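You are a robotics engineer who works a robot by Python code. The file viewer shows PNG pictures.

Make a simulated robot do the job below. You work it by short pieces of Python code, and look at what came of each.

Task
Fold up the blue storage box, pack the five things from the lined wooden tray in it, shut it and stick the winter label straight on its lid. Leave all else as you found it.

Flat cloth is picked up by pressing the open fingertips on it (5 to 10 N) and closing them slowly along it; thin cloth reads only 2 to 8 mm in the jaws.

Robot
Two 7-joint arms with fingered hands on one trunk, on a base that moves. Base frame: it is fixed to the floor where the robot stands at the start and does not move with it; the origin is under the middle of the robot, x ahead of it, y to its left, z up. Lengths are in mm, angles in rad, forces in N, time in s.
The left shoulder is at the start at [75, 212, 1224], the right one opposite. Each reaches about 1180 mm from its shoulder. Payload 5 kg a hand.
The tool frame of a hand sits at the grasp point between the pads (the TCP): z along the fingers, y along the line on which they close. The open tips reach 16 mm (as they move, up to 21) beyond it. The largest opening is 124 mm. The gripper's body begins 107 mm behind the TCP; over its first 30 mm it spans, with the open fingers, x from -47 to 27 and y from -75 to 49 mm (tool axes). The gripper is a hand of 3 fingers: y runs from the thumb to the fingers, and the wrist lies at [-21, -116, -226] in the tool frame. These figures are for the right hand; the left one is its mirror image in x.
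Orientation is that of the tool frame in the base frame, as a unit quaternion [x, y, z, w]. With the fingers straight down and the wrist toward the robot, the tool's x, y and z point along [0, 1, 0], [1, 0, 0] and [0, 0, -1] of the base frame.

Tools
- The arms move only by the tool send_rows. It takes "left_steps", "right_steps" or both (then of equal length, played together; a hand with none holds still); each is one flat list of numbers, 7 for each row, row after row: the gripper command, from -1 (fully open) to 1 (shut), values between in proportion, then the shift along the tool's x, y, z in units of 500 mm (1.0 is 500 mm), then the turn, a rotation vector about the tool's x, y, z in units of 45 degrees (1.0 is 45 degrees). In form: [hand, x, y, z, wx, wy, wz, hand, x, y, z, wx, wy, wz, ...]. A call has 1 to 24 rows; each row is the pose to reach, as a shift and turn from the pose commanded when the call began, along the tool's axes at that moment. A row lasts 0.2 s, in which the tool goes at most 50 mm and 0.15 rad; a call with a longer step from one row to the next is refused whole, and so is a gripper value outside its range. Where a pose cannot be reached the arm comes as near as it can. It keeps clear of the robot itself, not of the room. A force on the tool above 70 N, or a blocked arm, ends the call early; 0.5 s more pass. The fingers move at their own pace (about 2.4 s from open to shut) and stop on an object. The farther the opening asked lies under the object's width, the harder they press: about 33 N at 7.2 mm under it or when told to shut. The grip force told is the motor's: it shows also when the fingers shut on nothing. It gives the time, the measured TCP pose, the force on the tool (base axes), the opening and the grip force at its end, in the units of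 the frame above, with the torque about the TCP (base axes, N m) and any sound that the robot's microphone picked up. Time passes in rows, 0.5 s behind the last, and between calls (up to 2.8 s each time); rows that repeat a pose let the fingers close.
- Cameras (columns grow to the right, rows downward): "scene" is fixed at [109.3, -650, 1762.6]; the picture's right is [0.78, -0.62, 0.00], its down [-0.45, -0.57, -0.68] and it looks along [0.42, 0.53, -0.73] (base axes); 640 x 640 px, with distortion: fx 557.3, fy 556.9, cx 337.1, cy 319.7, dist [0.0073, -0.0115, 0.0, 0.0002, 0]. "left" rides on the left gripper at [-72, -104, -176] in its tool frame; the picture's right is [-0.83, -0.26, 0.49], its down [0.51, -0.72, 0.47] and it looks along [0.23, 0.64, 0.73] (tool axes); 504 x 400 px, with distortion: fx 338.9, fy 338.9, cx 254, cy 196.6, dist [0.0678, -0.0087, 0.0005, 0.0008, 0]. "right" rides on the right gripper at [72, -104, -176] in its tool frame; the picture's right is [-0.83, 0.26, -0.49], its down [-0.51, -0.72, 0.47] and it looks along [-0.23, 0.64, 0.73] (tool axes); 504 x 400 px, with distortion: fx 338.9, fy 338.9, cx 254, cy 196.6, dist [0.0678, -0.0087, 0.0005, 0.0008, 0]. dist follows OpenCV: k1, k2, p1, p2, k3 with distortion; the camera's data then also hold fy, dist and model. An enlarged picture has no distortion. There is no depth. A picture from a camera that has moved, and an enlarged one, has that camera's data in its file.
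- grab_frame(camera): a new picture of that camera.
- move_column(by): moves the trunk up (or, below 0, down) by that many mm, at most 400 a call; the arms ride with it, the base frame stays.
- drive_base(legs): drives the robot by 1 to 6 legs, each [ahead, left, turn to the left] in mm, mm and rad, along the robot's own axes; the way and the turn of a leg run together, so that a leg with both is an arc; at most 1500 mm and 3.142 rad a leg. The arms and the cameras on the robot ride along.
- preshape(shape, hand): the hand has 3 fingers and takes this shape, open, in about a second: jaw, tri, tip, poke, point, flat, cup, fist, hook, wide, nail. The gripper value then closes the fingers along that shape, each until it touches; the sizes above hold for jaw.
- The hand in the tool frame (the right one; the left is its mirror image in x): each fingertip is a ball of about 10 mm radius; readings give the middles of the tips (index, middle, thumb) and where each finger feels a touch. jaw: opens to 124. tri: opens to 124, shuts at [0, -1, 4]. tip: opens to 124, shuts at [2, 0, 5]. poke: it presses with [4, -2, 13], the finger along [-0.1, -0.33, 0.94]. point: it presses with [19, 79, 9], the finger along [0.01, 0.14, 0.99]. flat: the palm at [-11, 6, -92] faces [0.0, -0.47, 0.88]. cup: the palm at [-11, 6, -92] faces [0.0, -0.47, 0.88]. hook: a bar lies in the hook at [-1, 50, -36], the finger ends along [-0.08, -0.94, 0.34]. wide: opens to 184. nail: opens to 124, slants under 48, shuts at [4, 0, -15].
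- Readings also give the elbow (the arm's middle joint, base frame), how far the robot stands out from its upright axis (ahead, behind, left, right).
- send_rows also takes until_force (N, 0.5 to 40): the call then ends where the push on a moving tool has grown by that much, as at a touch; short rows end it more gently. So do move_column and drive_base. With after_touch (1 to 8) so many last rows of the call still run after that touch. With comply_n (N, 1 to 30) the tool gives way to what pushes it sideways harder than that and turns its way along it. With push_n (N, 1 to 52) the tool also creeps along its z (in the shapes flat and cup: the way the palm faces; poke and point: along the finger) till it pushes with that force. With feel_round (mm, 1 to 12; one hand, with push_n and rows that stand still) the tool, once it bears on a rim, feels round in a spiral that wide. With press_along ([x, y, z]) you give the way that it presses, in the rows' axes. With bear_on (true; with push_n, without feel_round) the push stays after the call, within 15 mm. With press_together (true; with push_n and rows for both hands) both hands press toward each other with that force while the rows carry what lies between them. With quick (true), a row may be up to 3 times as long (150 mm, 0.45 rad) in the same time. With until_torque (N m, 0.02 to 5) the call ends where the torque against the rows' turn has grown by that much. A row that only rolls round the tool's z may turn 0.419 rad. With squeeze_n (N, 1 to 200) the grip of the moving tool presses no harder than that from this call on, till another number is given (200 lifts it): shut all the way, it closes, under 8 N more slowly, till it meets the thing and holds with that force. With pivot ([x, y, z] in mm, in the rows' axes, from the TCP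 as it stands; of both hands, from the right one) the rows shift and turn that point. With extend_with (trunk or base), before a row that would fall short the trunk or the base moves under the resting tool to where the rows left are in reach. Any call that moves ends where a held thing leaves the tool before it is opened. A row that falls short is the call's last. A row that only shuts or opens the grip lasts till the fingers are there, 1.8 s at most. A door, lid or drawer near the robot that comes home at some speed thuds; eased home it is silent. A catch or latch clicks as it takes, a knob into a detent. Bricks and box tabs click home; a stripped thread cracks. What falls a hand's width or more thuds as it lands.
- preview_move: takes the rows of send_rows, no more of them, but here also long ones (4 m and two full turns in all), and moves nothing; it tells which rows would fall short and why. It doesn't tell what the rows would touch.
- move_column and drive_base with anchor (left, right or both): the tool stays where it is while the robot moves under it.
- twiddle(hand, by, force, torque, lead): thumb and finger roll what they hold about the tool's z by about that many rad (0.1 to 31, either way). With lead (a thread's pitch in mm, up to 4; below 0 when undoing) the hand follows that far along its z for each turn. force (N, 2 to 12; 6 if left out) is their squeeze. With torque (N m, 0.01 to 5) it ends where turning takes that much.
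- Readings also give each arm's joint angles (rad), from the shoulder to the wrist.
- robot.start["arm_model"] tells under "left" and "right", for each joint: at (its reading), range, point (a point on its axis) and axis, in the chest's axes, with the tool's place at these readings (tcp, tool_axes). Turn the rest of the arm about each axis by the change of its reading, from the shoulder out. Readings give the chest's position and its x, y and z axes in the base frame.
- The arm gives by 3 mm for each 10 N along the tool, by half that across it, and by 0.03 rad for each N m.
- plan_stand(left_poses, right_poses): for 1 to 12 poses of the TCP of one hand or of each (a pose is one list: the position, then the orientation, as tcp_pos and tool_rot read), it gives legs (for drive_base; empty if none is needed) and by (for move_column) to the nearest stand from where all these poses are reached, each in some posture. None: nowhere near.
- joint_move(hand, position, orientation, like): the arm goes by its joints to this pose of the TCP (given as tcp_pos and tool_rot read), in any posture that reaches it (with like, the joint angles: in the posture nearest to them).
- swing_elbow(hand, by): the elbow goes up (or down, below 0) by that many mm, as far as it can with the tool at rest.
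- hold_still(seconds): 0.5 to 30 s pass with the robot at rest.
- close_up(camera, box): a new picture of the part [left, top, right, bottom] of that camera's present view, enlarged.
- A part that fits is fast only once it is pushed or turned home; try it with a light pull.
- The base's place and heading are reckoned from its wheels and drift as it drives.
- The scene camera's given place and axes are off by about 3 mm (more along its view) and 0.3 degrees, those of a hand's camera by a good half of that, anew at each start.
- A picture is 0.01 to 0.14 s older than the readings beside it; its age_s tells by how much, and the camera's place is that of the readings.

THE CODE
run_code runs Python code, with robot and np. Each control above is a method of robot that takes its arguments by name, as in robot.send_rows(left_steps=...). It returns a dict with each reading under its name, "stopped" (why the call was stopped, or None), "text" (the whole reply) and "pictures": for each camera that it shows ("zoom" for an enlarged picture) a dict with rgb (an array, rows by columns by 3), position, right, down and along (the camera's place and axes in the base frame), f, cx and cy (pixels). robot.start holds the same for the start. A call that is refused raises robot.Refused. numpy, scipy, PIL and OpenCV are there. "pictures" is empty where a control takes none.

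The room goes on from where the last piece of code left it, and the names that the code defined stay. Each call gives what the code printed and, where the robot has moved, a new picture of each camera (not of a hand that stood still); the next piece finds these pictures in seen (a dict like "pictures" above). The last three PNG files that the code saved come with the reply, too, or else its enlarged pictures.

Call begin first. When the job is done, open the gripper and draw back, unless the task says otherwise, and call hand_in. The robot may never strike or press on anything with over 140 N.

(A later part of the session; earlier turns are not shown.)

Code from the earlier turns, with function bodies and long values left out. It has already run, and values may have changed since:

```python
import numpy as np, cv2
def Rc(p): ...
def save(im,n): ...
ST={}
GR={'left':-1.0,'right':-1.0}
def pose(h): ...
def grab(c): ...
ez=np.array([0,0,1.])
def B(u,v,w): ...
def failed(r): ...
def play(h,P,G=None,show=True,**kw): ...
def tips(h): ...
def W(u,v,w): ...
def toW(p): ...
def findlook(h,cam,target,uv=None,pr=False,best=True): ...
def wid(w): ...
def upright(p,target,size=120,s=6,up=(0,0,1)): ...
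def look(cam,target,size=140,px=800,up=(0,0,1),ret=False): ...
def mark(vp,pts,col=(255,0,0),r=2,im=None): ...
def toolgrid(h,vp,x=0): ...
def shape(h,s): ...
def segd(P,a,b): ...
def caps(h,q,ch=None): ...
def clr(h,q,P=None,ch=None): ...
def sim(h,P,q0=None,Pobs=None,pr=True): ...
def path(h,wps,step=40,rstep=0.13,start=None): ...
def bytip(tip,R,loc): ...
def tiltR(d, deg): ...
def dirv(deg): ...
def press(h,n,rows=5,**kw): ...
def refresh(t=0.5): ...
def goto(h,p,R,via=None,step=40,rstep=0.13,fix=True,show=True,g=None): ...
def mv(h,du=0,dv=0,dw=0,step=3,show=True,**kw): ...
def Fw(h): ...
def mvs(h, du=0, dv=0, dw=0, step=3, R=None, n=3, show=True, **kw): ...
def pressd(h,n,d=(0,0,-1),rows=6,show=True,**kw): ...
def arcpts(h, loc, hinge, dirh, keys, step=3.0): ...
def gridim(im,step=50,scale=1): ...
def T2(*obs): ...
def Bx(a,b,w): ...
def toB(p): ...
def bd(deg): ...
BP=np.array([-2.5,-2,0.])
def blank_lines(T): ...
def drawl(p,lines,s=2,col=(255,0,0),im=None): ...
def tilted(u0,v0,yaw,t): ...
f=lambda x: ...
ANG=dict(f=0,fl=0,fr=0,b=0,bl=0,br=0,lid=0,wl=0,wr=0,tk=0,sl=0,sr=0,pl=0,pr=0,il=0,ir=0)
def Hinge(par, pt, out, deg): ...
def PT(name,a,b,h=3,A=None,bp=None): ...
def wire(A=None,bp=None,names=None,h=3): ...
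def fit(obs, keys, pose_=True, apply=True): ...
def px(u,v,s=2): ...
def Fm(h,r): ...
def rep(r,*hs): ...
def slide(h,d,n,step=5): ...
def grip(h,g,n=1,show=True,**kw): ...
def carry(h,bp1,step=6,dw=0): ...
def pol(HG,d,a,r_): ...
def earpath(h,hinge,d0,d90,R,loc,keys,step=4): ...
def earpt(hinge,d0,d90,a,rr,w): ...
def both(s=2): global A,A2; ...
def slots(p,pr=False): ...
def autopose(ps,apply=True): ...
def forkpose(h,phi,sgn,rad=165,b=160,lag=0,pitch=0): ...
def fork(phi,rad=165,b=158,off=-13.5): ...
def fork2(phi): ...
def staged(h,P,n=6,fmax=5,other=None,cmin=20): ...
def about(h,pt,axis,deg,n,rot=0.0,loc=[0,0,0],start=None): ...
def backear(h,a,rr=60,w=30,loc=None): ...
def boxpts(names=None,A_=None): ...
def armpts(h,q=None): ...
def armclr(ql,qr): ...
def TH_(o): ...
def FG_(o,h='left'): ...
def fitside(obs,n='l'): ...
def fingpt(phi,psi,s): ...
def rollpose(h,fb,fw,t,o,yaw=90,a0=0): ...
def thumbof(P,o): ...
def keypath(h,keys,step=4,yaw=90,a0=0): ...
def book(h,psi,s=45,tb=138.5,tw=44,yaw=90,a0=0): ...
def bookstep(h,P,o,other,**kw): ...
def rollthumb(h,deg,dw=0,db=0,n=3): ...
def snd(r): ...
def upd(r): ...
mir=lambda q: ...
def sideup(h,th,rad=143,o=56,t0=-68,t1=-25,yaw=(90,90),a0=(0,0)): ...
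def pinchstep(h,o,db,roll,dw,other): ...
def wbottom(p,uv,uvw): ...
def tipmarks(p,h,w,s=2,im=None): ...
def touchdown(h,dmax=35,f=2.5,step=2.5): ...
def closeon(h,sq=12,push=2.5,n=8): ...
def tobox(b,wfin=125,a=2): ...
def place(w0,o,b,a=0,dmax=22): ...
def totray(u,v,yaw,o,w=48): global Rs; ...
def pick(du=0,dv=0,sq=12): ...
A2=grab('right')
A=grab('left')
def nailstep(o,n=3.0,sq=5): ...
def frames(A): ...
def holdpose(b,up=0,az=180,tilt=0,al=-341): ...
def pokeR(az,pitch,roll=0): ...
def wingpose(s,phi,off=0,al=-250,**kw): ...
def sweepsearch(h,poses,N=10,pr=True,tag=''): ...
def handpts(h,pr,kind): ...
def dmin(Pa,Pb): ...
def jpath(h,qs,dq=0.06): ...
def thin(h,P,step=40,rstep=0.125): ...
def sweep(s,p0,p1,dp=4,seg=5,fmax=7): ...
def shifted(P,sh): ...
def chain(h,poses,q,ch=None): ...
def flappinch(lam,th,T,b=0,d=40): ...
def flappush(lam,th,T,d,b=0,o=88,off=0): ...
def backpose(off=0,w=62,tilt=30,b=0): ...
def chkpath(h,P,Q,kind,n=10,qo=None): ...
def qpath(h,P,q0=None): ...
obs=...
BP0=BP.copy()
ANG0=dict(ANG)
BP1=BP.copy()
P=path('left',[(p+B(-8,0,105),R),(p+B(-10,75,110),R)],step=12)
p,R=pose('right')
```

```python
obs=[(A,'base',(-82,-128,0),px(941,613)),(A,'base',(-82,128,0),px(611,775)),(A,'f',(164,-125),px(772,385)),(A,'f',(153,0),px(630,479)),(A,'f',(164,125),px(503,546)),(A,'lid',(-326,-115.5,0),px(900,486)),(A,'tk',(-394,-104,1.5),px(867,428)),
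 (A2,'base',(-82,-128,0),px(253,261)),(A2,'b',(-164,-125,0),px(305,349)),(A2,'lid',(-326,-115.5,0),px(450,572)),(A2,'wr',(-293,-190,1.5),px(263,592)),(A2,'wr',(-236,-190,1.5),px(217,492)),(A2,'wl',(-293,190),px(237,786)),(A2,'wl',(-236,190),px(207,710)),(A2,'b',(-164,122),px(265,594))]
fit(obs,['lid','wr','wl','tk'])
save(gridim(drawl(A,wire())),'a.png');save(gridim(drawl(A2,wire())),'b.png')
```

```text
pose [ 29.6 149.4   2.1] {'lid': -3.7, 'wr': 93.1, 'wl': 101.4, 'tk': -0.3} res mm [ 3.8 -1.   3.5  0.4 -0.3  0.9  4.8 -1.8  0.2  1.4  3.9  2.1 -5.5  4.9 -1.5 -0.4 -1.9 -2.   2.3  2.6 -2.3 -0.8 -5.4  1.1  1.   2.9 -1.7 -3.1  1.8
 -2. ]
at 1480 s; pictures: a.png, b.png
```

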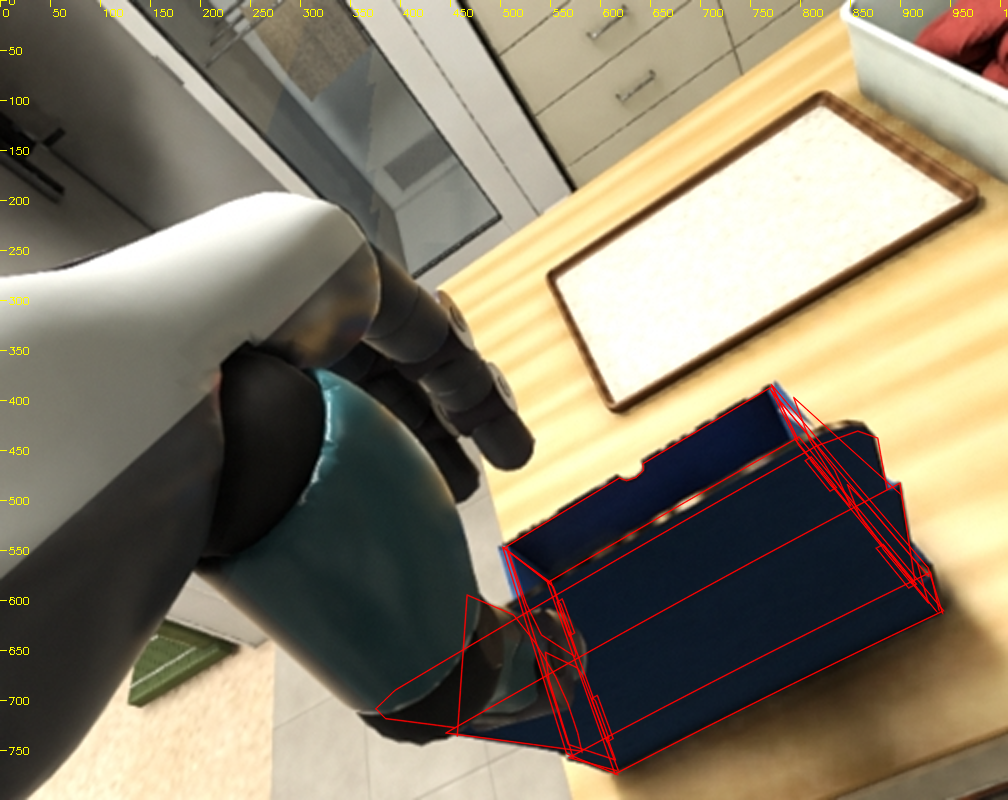

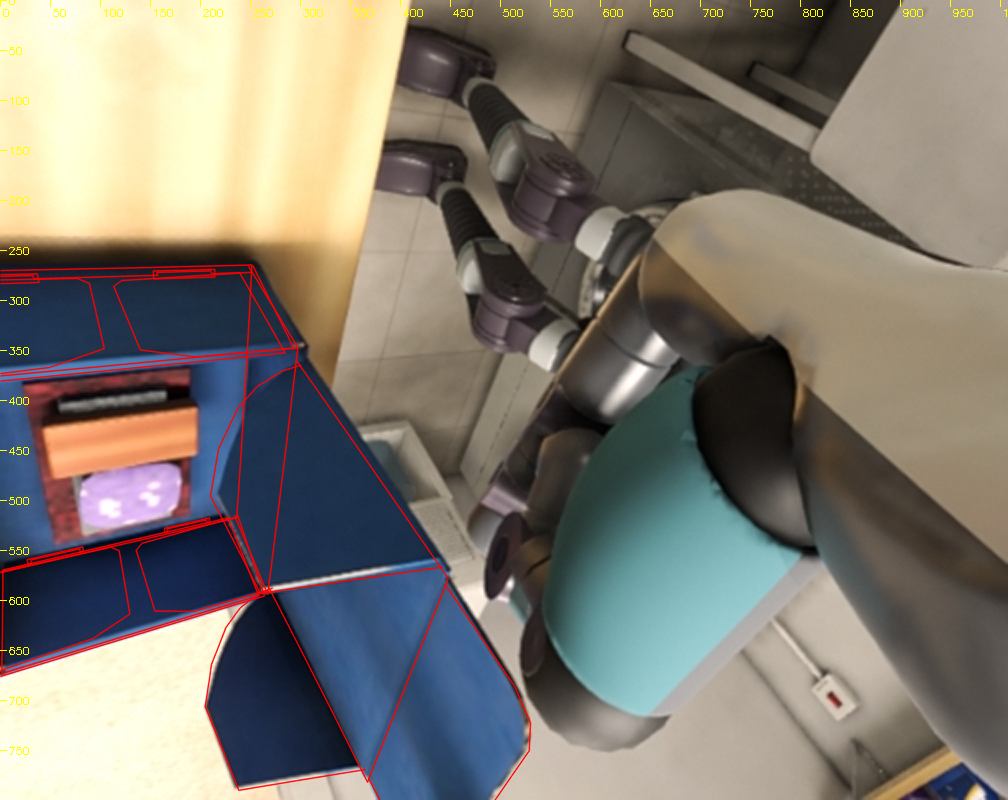

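```python
ANG['wr']=97;ANG['tk']=0;L0=ANG['lid']+ANG['b']-90;print(L0)
def Aof(lam,th):
    A_=dict(ANG);A_['lid']=lam+90-ANG['b'];A_['tk']=th;return A_
FP=flappinch(L0,0,L0)
P=path('left',[(FP[0]-FP[1][:,2]*55,FP[1]),FP],step=8)
r,ok=staged('left',P,n=7,fmax=2.5)
if ok:
    r=goto('left',*FP)
    r=grip('left',wid(14),n=2,squeeze_n=16)
    r=grip('left',1.0,n=4,squeeze_n=16)
    FK=np.array([[0,L0,L0],[8,L0,L0+20],[20,L0-1,22],[40,L0-2,36],[70,L0-4,50],[95,L0-4,60]])
    off0=pose('left')[0]-FP[0];print(off0)
    def fpose(th):
        p,R=flappinch(np.interp(th,FK[:,0],FK[:,1]),th,np.interp(th,FK[:,0],FK[:,2]));return p+off0,R
    for seg in ([1,2,3,4,5,6,7,8],[10,12,14,16,18,20],[23,26,29,32,35]):
        P=[fpose(t) for t in seg];r=play('left',P+[P[-1]]*2,show=False);F=Fm('left',r)
        print(seg[-1],F.round(1),r['left_torque'],r.get('left_touch'),ST['left_grip_width'])
        if failed(r) or np.linalg.norm(F)>12: break
    ANG.update(Aof(np.interp(seg[-1],FK[:,0],FK[:,1]),seg[-1]))
both()
```

```text
-7.211988794386031
7 / 11 F [-0.3 -0.2 -0.5] []  492
11 / 11 F [-0.2  0.1 -0.4] []  478
left tcp [-111.5    0.3  288.9] tips [[-76.0, -7.7, 289.0], [-76.5, 16.9, 287.4], [-146.5, 0.1, 281.2]] F [ 0.4 -0.2  0.1] w 50.3 clr (477, 'cam')
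left tcp [-111.4    0.3  288.9] tips [[-94.5, -7.4, 286.2], [-94.3, 16.5, 286.0], [-128.8, -0.5, 284.9]] F [ 0.2 -0.   0.1] w 14.6 clr (477, 'cam')
  gf 0.1
  > left_touch: [[-7.7, 1.0, 4.1], [14.7, 1.6, 4.8], [-1.2, -1.8, 3.5]]
left tcp [-111.2    0.3  288.4] tips [[-101.6, -7.9, 283.9], [-103.2, 15.5, 284.8], [-120.6, 1.4, 283.9]] F [ 0.1 -0.1  0.1] w 0.0 clr (477, 'cam')
  gf 15.9
[ 0.64  0.38 -0.08]
8 [ 0.4 -0.1  0.1] [0.01, -0.11, -0.05] [[-8.4, 1.0, 5.8], [14.5, 0.9, 5.5], [0.9, -2.8, 0.1]] 0.0
20 [0.1 1.  4.4] [0.06, -0.2, 0.0] [[-8.2, 1.1, 6.5], [15.1, 1.2, 6.5], [0.8, -3.7, 1.0]] 0.0
35 [ 1.1 -0.9  6.1] [0.01, -0.26, -0.01] [[-7.8, 1.4, 6.4], [14.5, 0.9, 5.8], [0.1, -4.3, 1.7]] 0.4
at 1494 s; pictures: scene, left, a.png, b.png
```

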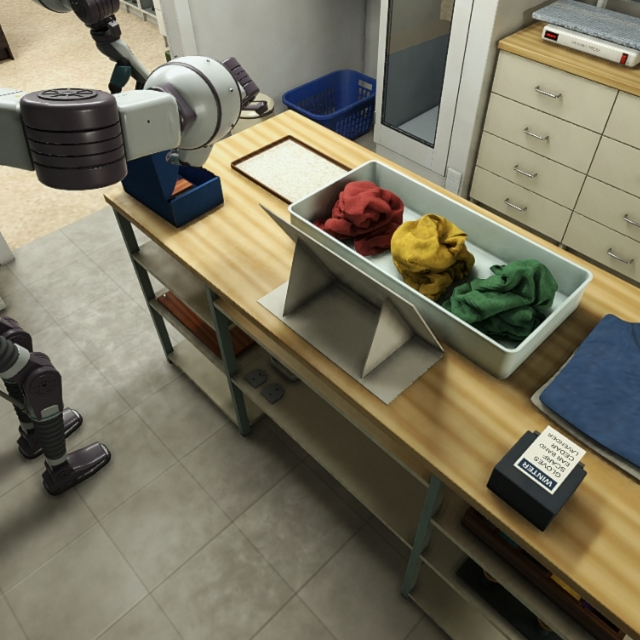

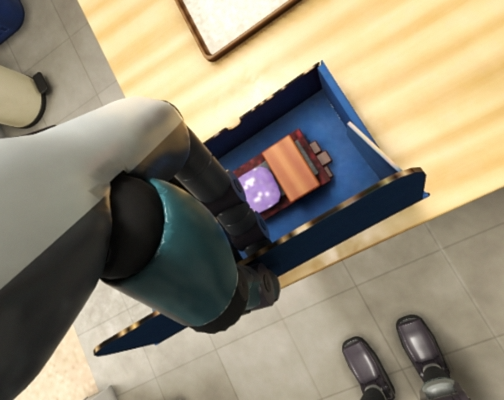

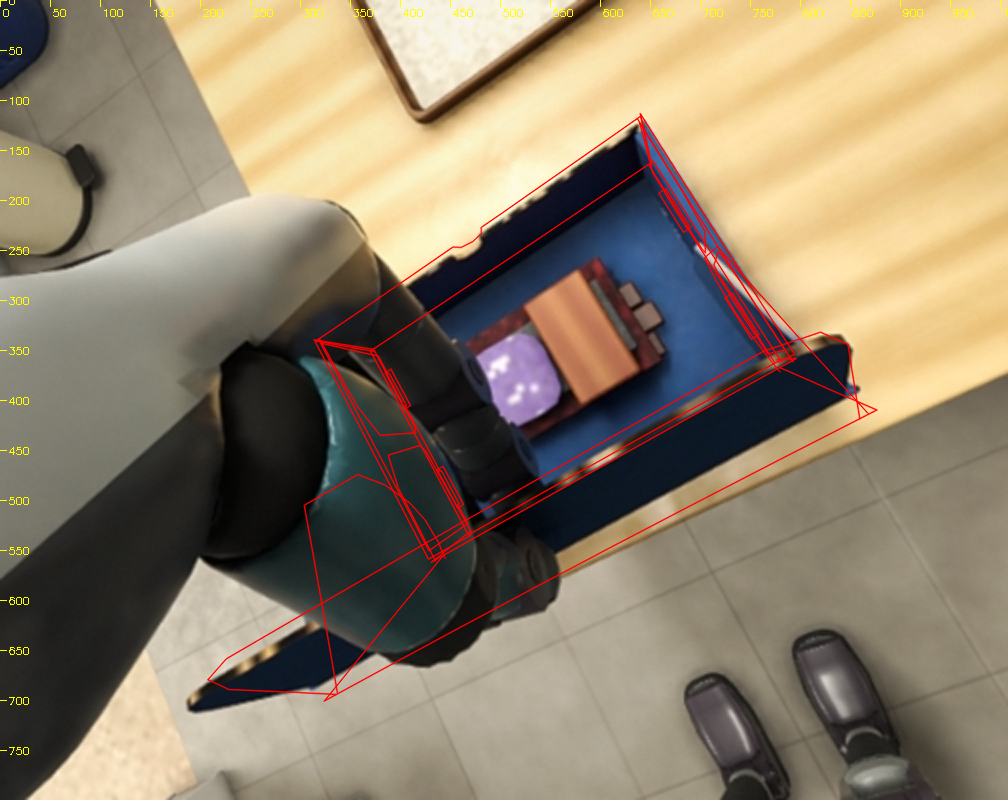

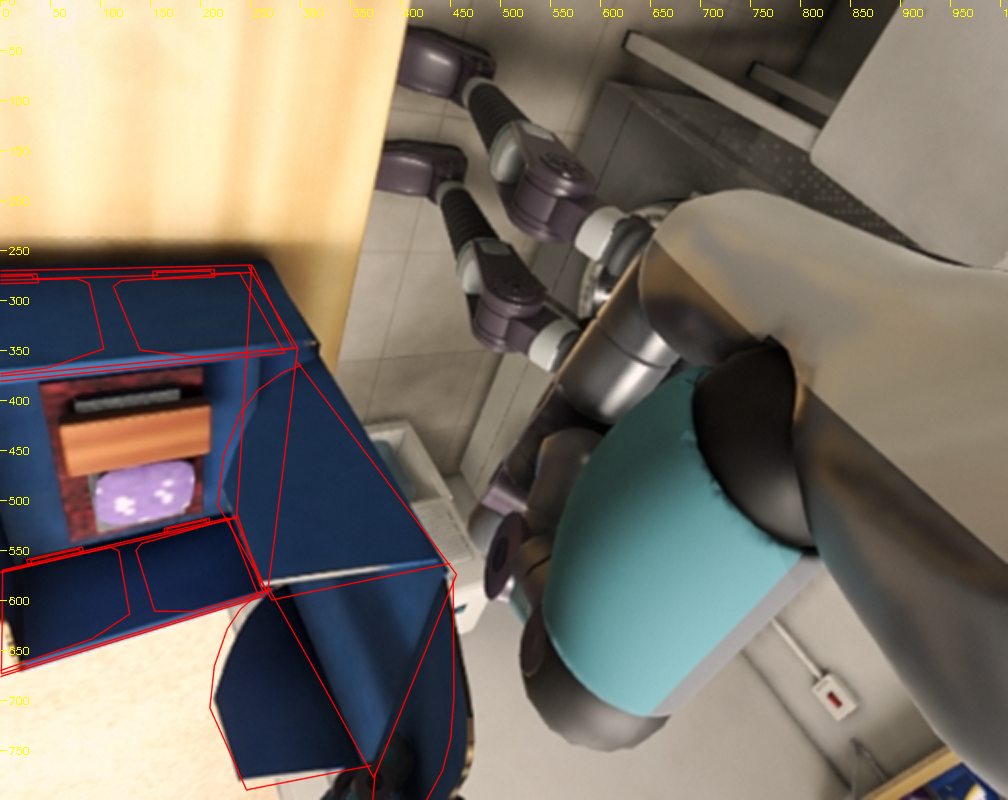

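```python
for seg in ([39,43,47,51,55],[59,63,67,71,75],[79,83,87,91,95]):
    P=[fpose(t) for t in seg];r=play('left',P+[P[-1]]*2,show=False);F=Fm('left',r)
    print(seg[-1],F.round(1),r['left_torque'],r.get('left_touch'),ST['left_grip_width'])
    if failed(r) or np.linalg.norm(F)>13: break
BP[0]-=7
ANG.update(Aof(np.interp(seg[-1],FK[:,0],FK[:,1])+3,seg[-1]-5))
both()
```

```text
55 [ 0.7 -3.5 12.4] [0.02, 0.06, 0.01] [[-8.3, -1.4, 4.1], [15.1, -0.9, 6.3], [-0.7, -4.8, 3.3]] 0.0
75 [ 0.8 -1.7  8.3] [-0.01, 0.09, 0.01] [[-8.2, -0.3, 3.3], [16.3, 0.6, 3.7], [-0.4, -3.3, 5.3]] 0.0
95 [ 0.2 -4.4  9.1] [-0.01, 0.18, 0.0] [[-8.1, 0.9, 2.1], [16.1, 1.3, 2.3], [-0.6, -3.2, 6.0]] 0.0
at 1499 s; pictures: scene, left, a.png, b.png
```

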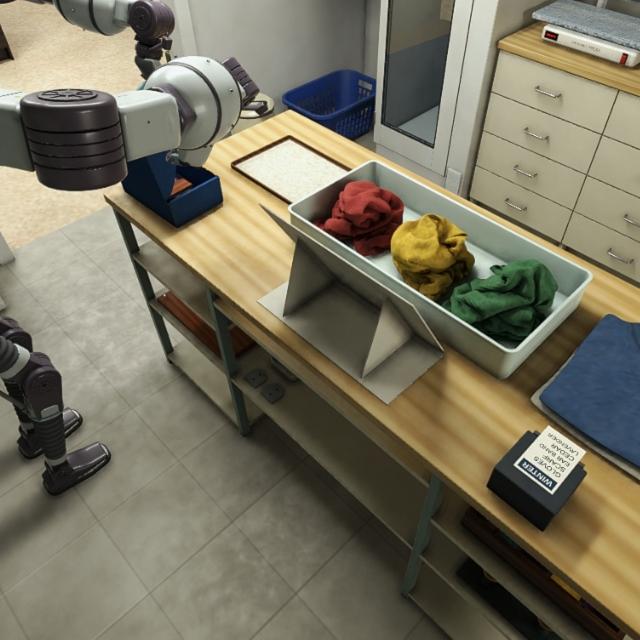

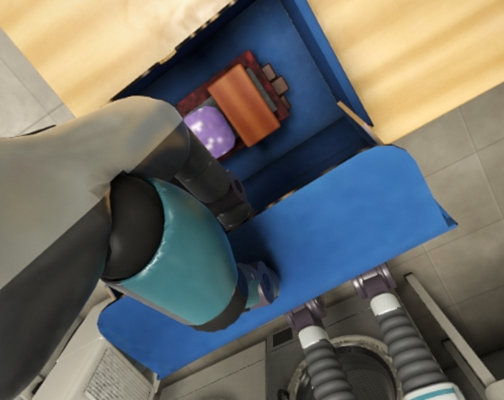

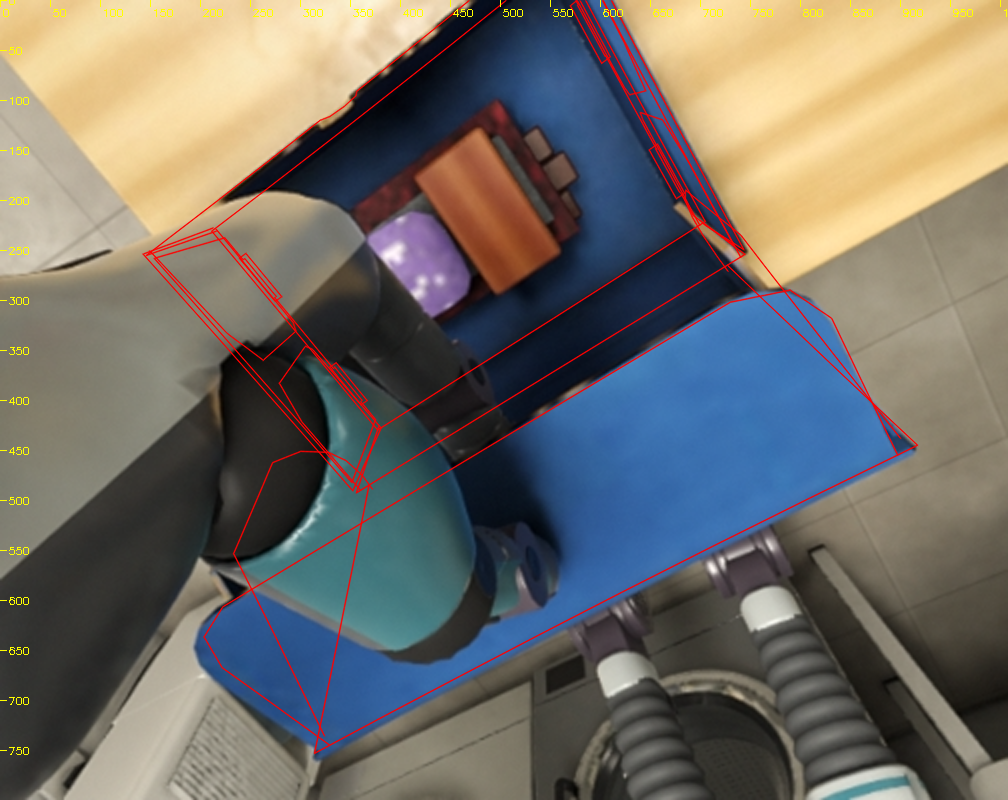

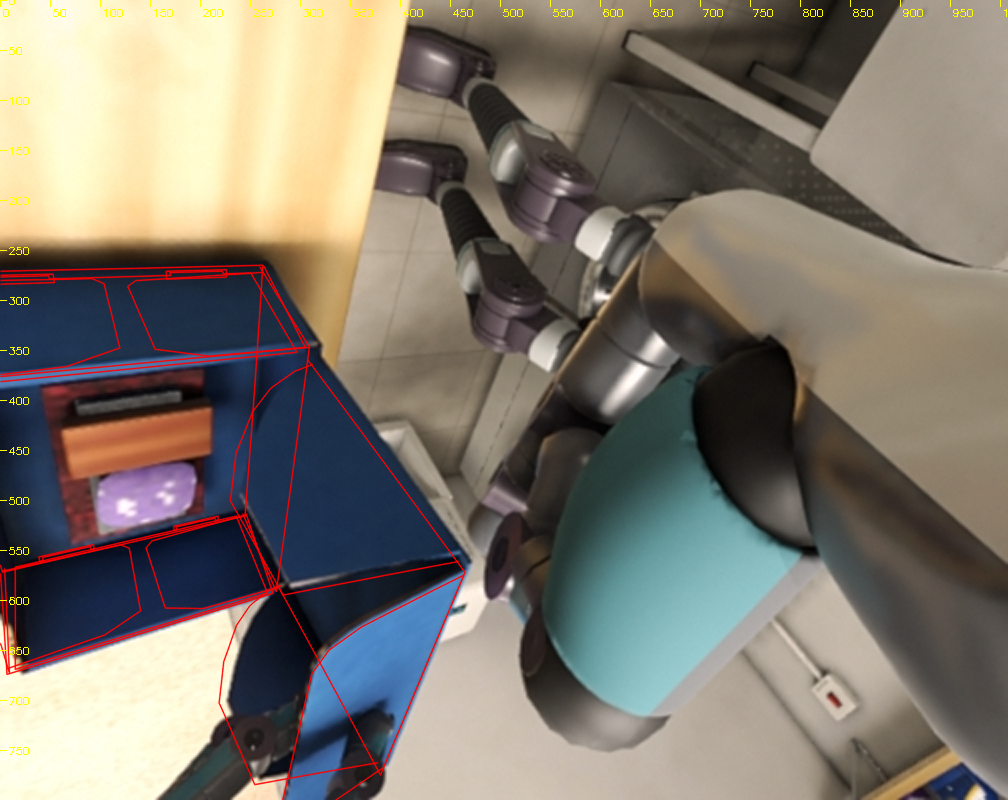

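```python
r=grip('left',wid(70),n=4)
p,R=pose('left');P=path('left',[(p-R[:,2]*25-R[:,1]*8,R),(p-R[:,2]*85-R[:,1]*12,R)],step=8)
r,ok=staged('left',P,n=6,fmax=2.5);print(ST['left_joint angles'])
ANG.update(Aof(-6,60));both()
```

```text
left tcp [-67.1   0.9 252. ] tips [[-49.6, -6.2, 211.6], [-48.6, 16.9, 210.3], [-93.5, 1.0, 289.8]] F [0.2 0.  1. ] w 68.7 clr (457, 'cam')
  gf 0.1
6 / 12 F [-0.2  0.2 -0.1] []  474
12 / 12 F [ 0.  -0.   0.1] []  496
[1.803, 0.297, -1.653, 1.33, 1.943, -1.689, 1.073]
at 1507 s; pictures: scene, left, a.png, b.png
```

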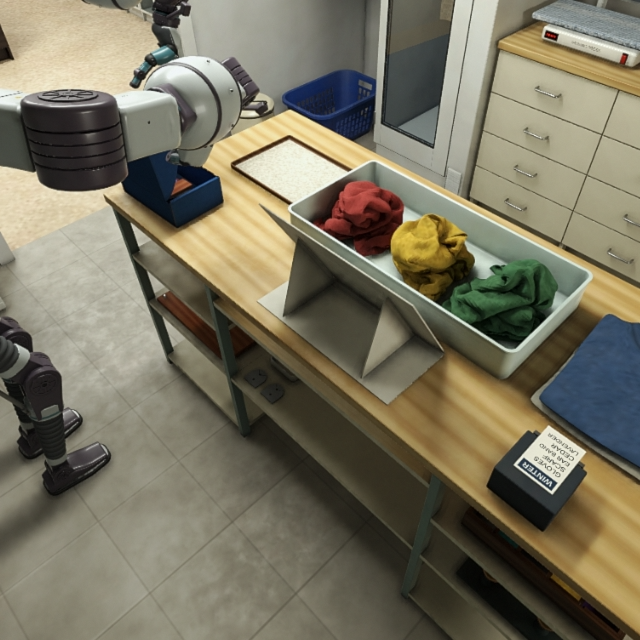

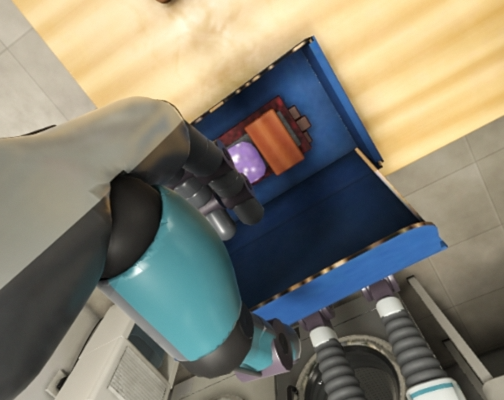

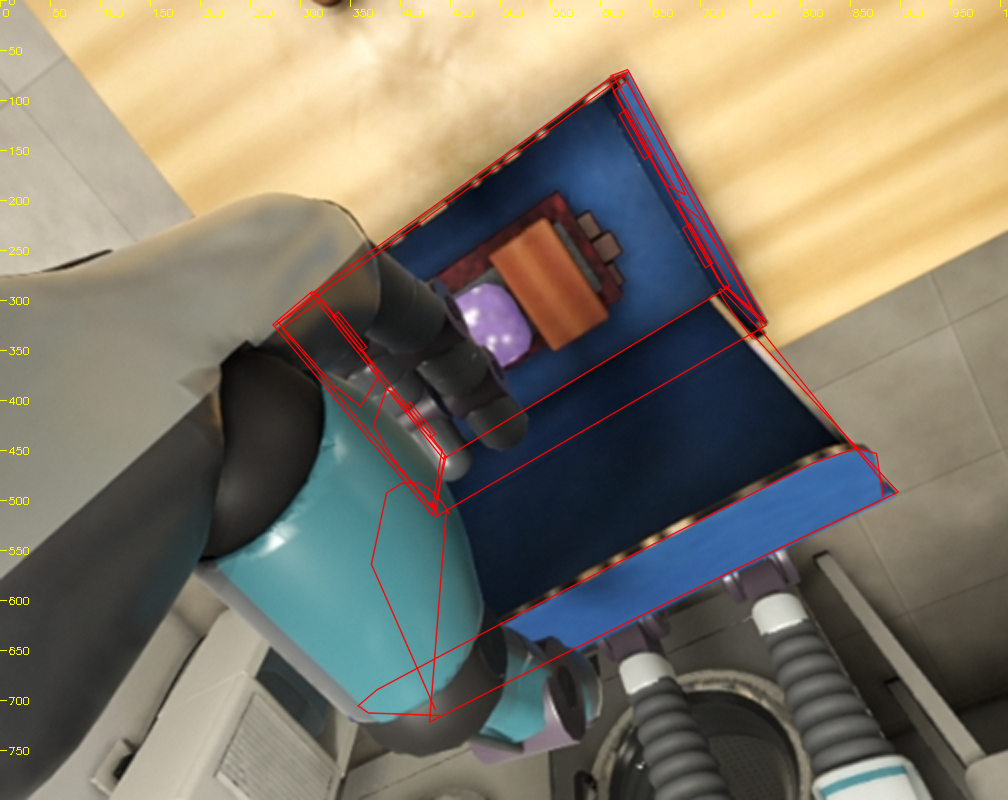

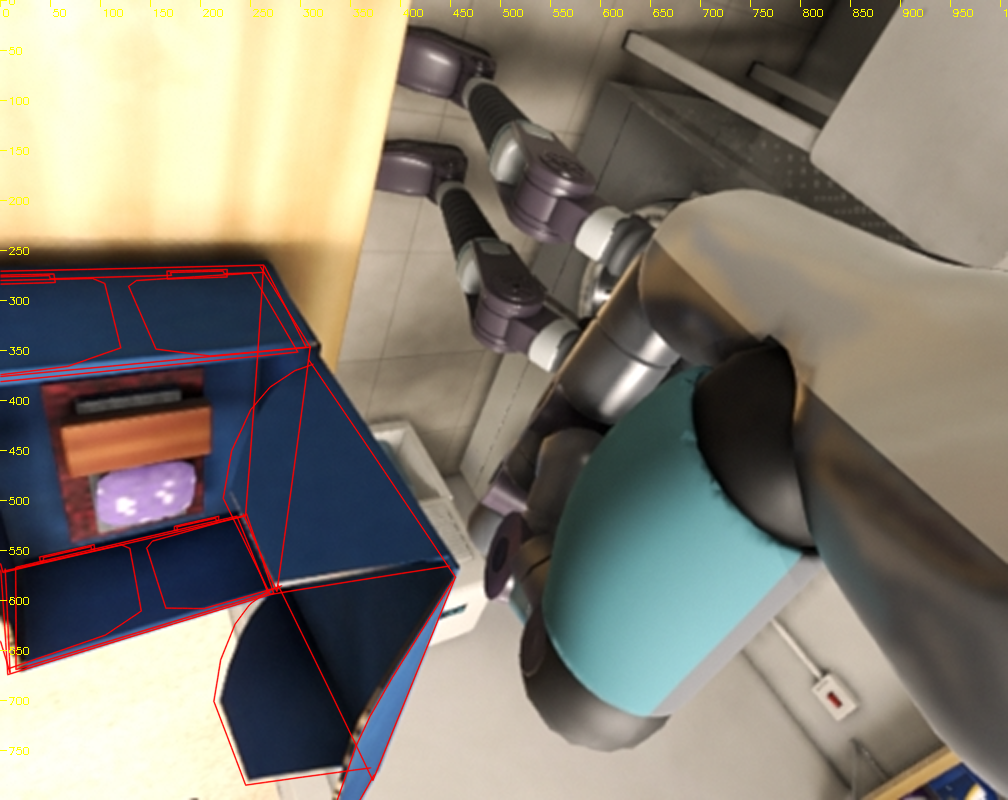

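```python
ANG.update(Aof(-6.5,61));ANG['wr']=100;BOXP=boxpts()
def thumbpush(lam,off=0,b=0,o=124):
    t=(lam+6.5)/76.5;T=-33+48*t
    return bytip(PT('lid',-304+5*t,b,-10-off,A=Aof(lam,61)),tiltR(bd(0),T),TH_(o))
GR['left']=-1.0
s0=thumbpush(-6.5,14)
p,R=pose('left')
Wp=[(p+ez*70,R),(Bx(-50,0,375),tiltR(bd(0),10)),(s0[0]-s0[1][:,2]*55,s0[1]),s0]
P=path('left',Wp,step=15);Q=qpath('left',P);print(toB(s0[0]))
def jawpts(h,pr,o):
    p,R=pr;s=1 if h=='right' else -1;L=[]
    for x in (9,-16):
        for A_,B_ in (((x,o/2+10,4),(x,o/2+22,-45)),((x,o/2+22,-45),(x,35,-105))): L+=list(np.linspace(A_,B_,6))
    for A_,B_ in (((0,-o/2-10,2),(0,-o/2-18,-40)),((0,-o/2-18,-40),(0,-50,-100))): L+=list(np.linspace(A_,B_,6))
    L+=[[x,y,-100] for x in(-25,0,20) for y in (-40,-20,0,20)]
    L=np.array(L,float);L[:,0]*=s;return p+L@R.T
def densebox(A_=None):
    return np.array([PT(n,a,b,1.5,A=A_) for n,a0,a1,m in(('lid',-166,-326,33),('tk',-326,-400,16)) for a in np.linspace(a0,a1,m) for b in np.linspace(-40,40,11)])
DB=densebox();print([dmin(jawpts('left',x,124),DB) for x in P[::2]])
Q2=qpath('left',[thumbpush(l) for l in np.arange(-6.5,80,3)],Q[-1]);print([armclr(q,ST['right_joint angles']) for q in Q2[::7]],[dmin(jawpts('left',thumbpush(l),124),densebox(Aof(l,61))) for l in (-6.5,20,50,80)])
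```

```text
maxerr 0.2 [ 1.98  0.21 -2.18  2.32  0.36 -1.85  2.3 ]
[-68.71   0.   262.31]
[82.7, 76.7, 80.5, 84.6, 88.7, 93.3, 90.0, 76.7, 63.0, 47.0, 31.8]
maxerr 0.3 [ 1.82  0.26 -2.04  1.43  1.33 -1.02  1.34]
[(230, 'cam', 'hand'), (204, 'cam', 'hand'), (200, 'cam', 'hand'), (216, 'cam', 'hand'), (245, 'cam', 'hand')] [11.6, 12.1, 12.1, 12.4]
at 1507 s; pictures: none, as the robot has not moved
```

```python
r,ok=staged('left',P,n=8,fmax=2.5)
def lidsweep(l0,l1,dl=2.5,seg=5,fmax=6):
    ls=np.linspace(l0,l1,int(np.ceil(abs(l1-l0)/dl))+1)[1:]
    for i in range(0,len(ls),seg):
        P=[thumbpush(x) for x in ls[i:i+seg]];r=play('left',P+[P[-1]]*2,show=False);F=Fm('left',r)
        print(round(ls[i:i+seg][-1]),F.round(1),r.get('left_touch'))
        if failed(r) or np.linalg.norm(F)>fmax: print('halt',r['stopped']);break
    return ls[i:i+seg][-1]
if ok:
    r=goto('left',*thumbpush(-6.5,3),step=6)
    lam=lidsweep(-6.5,30);ANG.update(Aof(lam,61))
both()
```

```text
8 / 22 F [-0.1  0.1  0.2] []  521
16 / 22 F [-0.1  0.2  0.4] []  484
22 / 22 F [-0.1  0.   0.2] []  459
left tcp [-57.2  -1.3 263.3] tips [[5.1, -10.1, 298.1], [5.6, 14.9, 298.2], [-117.1, -1.2, 221.6]] F [ 0.1  0.2 -0.1] w 123.7 clr (454, 'cam')
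6 [-0.5  0.1 -0.4] [None, None, [0.1, -64.1, 7.2]]
18 [-1.  -0.5 -0.2] [None, None, [0.4, -63.2, 7.1]]
30 [-0.3 -0.2  0. ] [None, None, [-0.6, -59.4, 4.7]]
at 1521 s; pictures: scene, left, a.png, b.png
```

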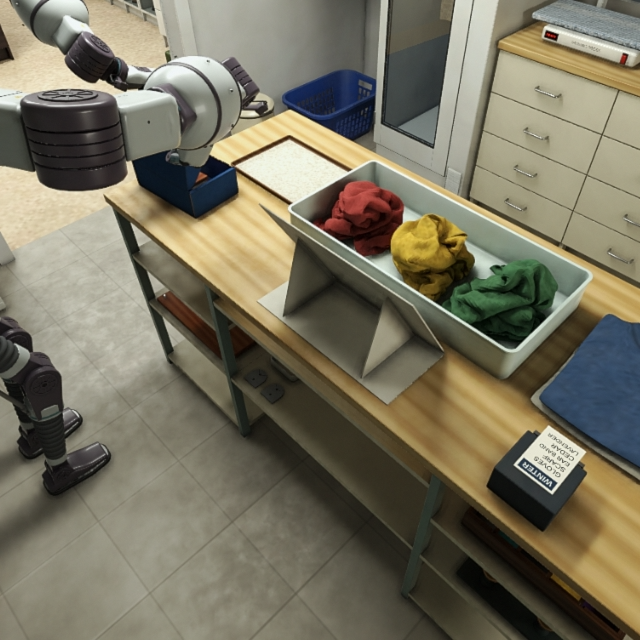

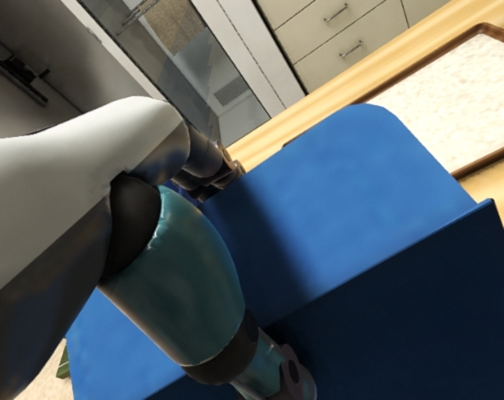

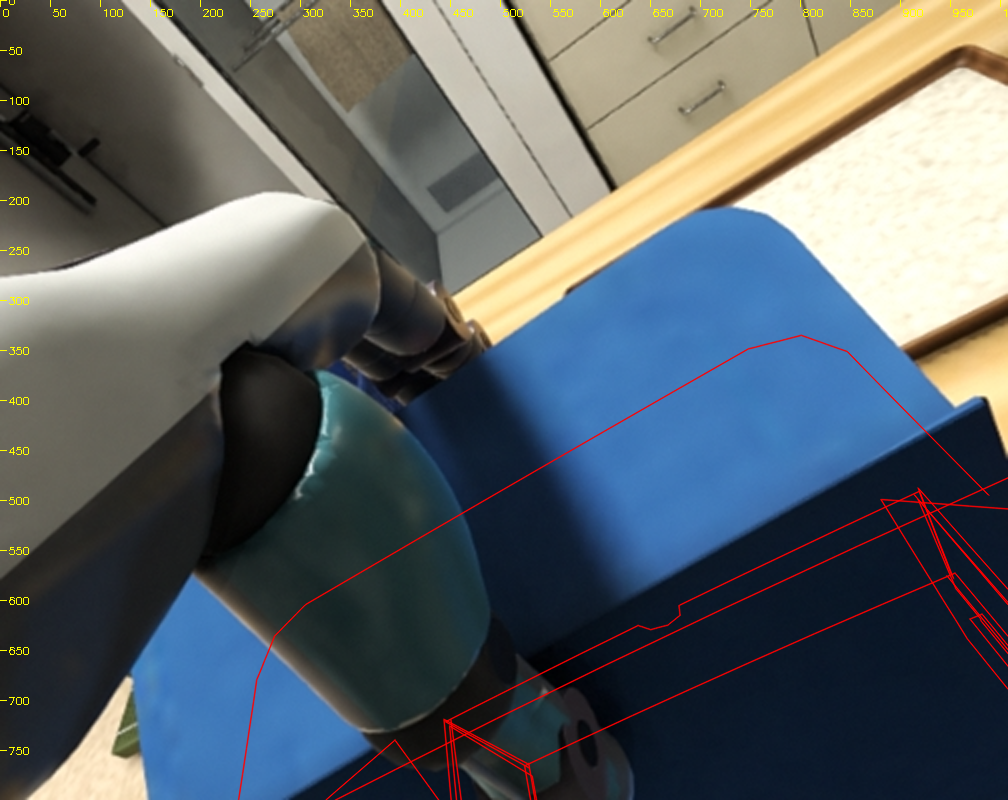

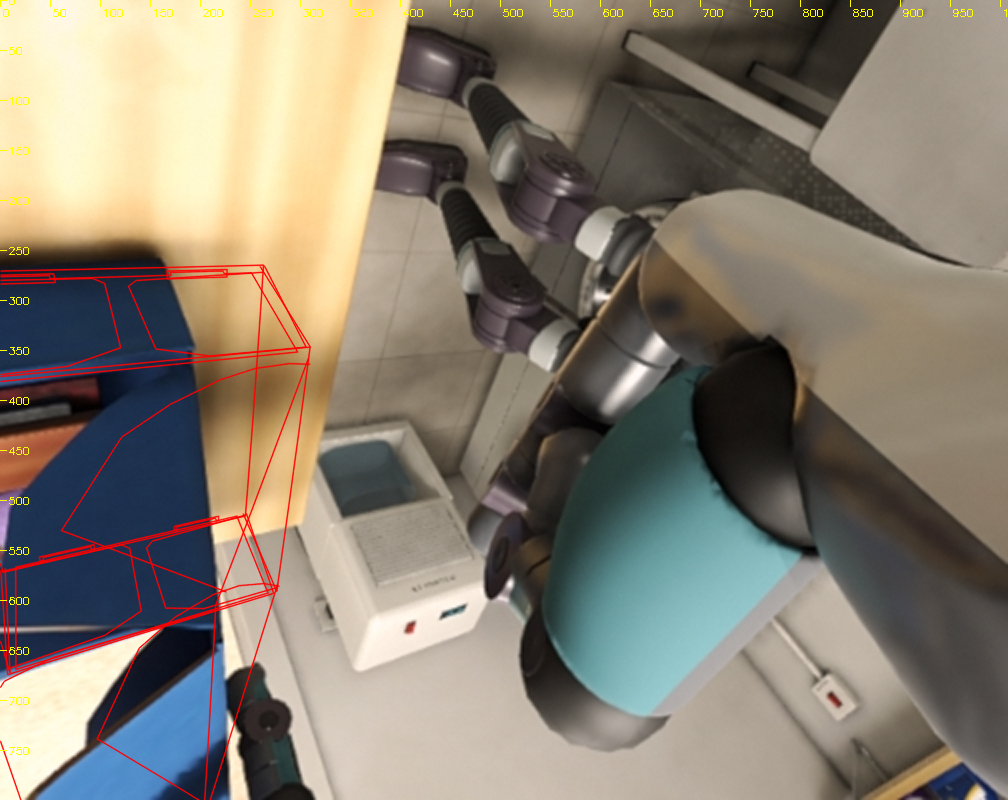

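```python
p,R=pose('left');P=path('left',[(p+B(-45,0,5),R),(p+B(-45,0,75),R),(p+B(-30,0,125),tiltR(bd(0),10))],step=12)
r,ok=staged('left',P,n=8,fmax=3)
p,R=pose('right');r=goto('right',p+B(75,10,20),R,step=20)
BP[0]+=58;ANG.update(Aof(-2,61));both()
```

```text
8 / 15 F [ 0.  -0.1  0.2] []  451
15 / 15 F [-0.1 -0.2  0.2] []  500
right tcp [   2.  -206.5  312. ] tips [[4.9, -204.9, 307.3], [-8.9, -255.6, 342.3], [7.5, -254.9, 328.2]] F [ 0.2 -0.3  0.4] w 0.4 clr (179, 'fore2')
at 1530 s; pictures: scene, right, left, a.png, b.png
```

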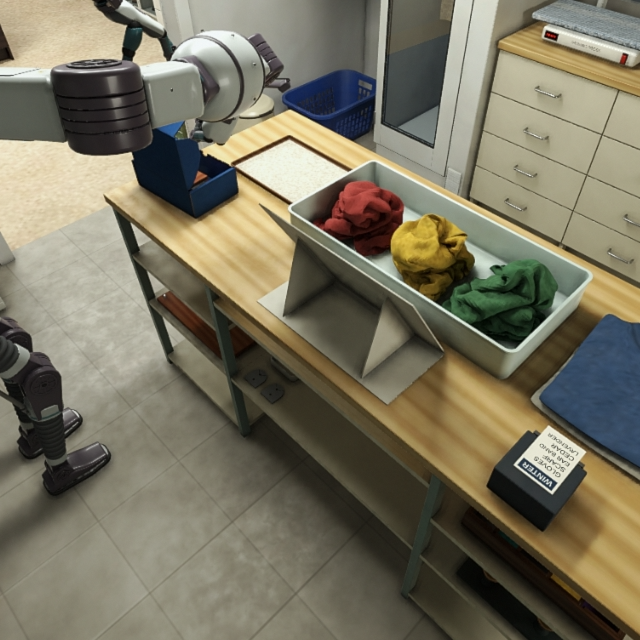

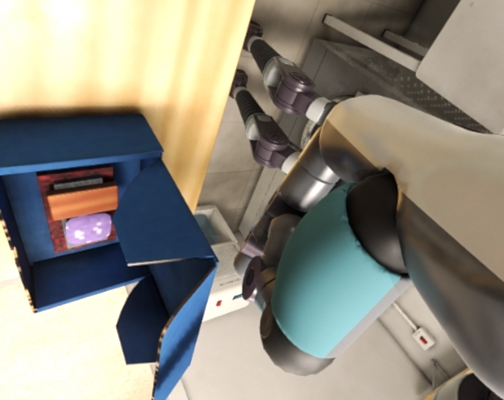

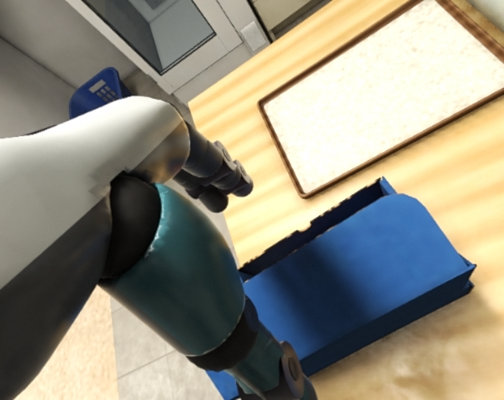

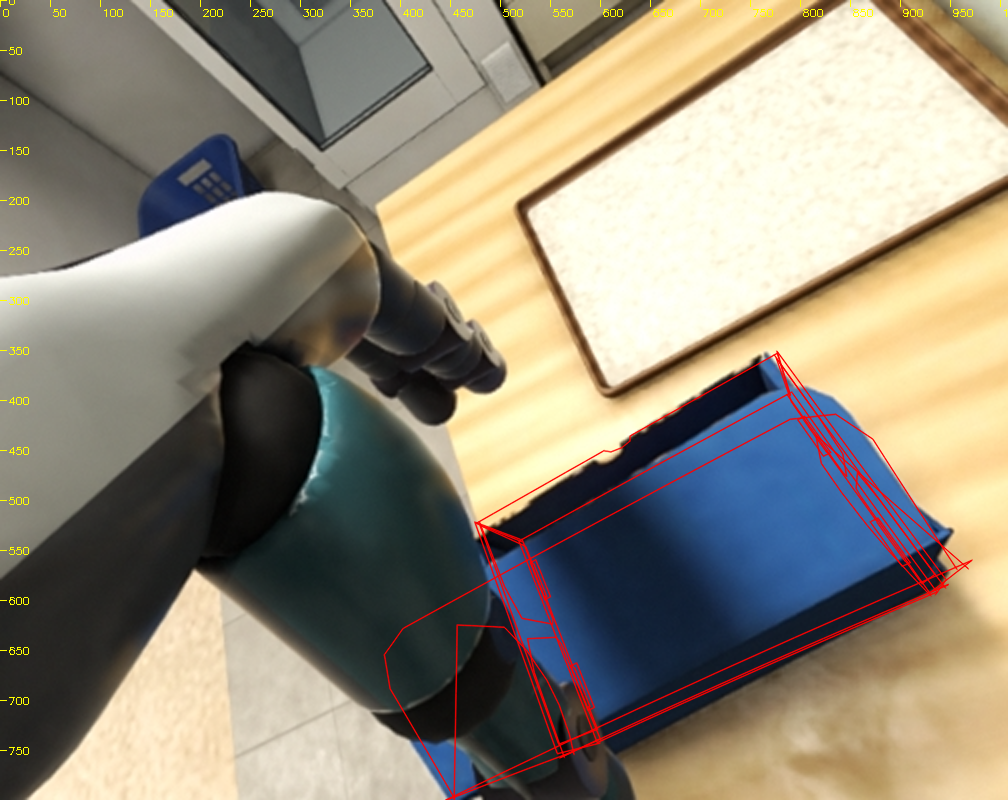

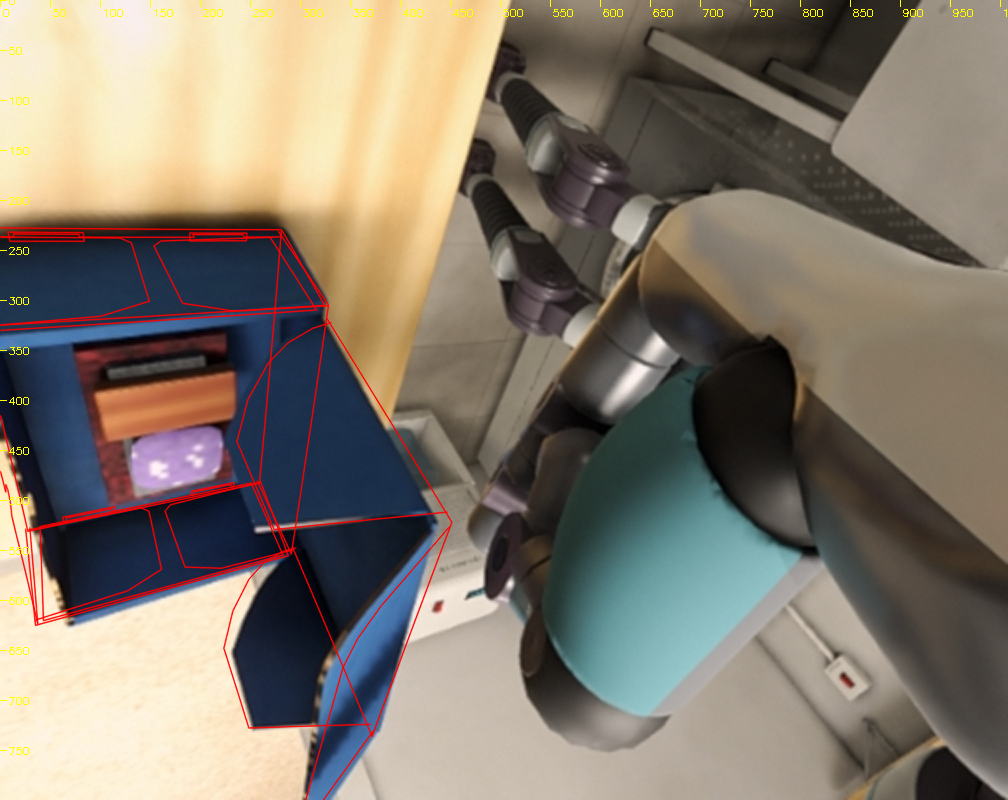

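```python
obs=[(A,'f',(164,-125),px(764,354)),(A,'f',(153,0),px(604,465)),(A,'lid',(-326,-115.5,0),px(952,531)),(A,'tk',(-394,-104,0),px(835,396)),
 (A2,'base',(-82,-128,0),px(283,227)),(A2,'b',(-164,-125,0),px(326,306)),(A2,'lid',(-326,-115.5,0),px(435,522)),(A2,'wr',(-293,-190,1.5),px(255,528)),(A2,'wl',(-293,190),px(252,727)),(A2,'wl',(-236,190),px(233,650)),(A2,'f',(164,125),px(70,625)),(A2,'lid',(-326,115.5,0),px(380,730))]
fit(obs,['lid','wr','wl','tk'])
save(gridim(drawl(A,wire())),'a.png');save(gridim(drawl(A2,wire())),'b.png')
L0=ANG['lid']+ANG['b']-90;print(L0)
for T0 in (-55,-45,-35):
    Cp=[flappush(L0+(50-L0)*t,61+12*t,T0+(-5-T0)*t,52,o=124) for t in np.linspace(0,1,8)]+[flappush(50+18*t,73+33*t,-5+25*t,48,o=124) for t in np.linspace(0.2,1,5)]
    print(T0,*chain('left',Cp,ST['left_joint angles']))
print(ST['left_joint angles'])
```

```text
pose [ 73.4 152.9   6.2] {'lid': 5.6, 'wr': 101.8, 'wl': 90.9, 'tk': 42.0} res mm [-1.5  3.5  7.8 -2.4  3.2  0.6 -4.   5.3 -4.4 -3.   3.  -3.5 -1.2  2.  -4.9  2.2 -0.4  1.   0.3 -0.9 -1.2 -2.1  0.8  0.1]
2.128948869698604
-55 30.3 0.06 0.16 (406, 'cam') [ 2.06 -0.06 -2.45  2.12  0.36 -1.89  2.6 ] [ 2.    0.2  -2.27  1.58  1.45 -0.89  1.56]
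-45 4.9 0.13 0.14 (408, 'cam') [ 2.1  -0.11 -2.45  2.18  0.49 -1.89  2.69] [ 2.04  0.16 -2.33  1.58  1.5  -0.84  1.57]
-35 0.1 0.25 0.12 (410, 'cam') [ 1.97  0.12 -2.23  2.22  0.41 -1.87  2.39] [ 1.88  0.28 -2.07  1.58  1.33 -1.05  1.52]
[2.124, 0.417, -1.876, 1.904, 1.325, -1.29, 1.574]
at 1530 s; pictures: a.png, b.png
```

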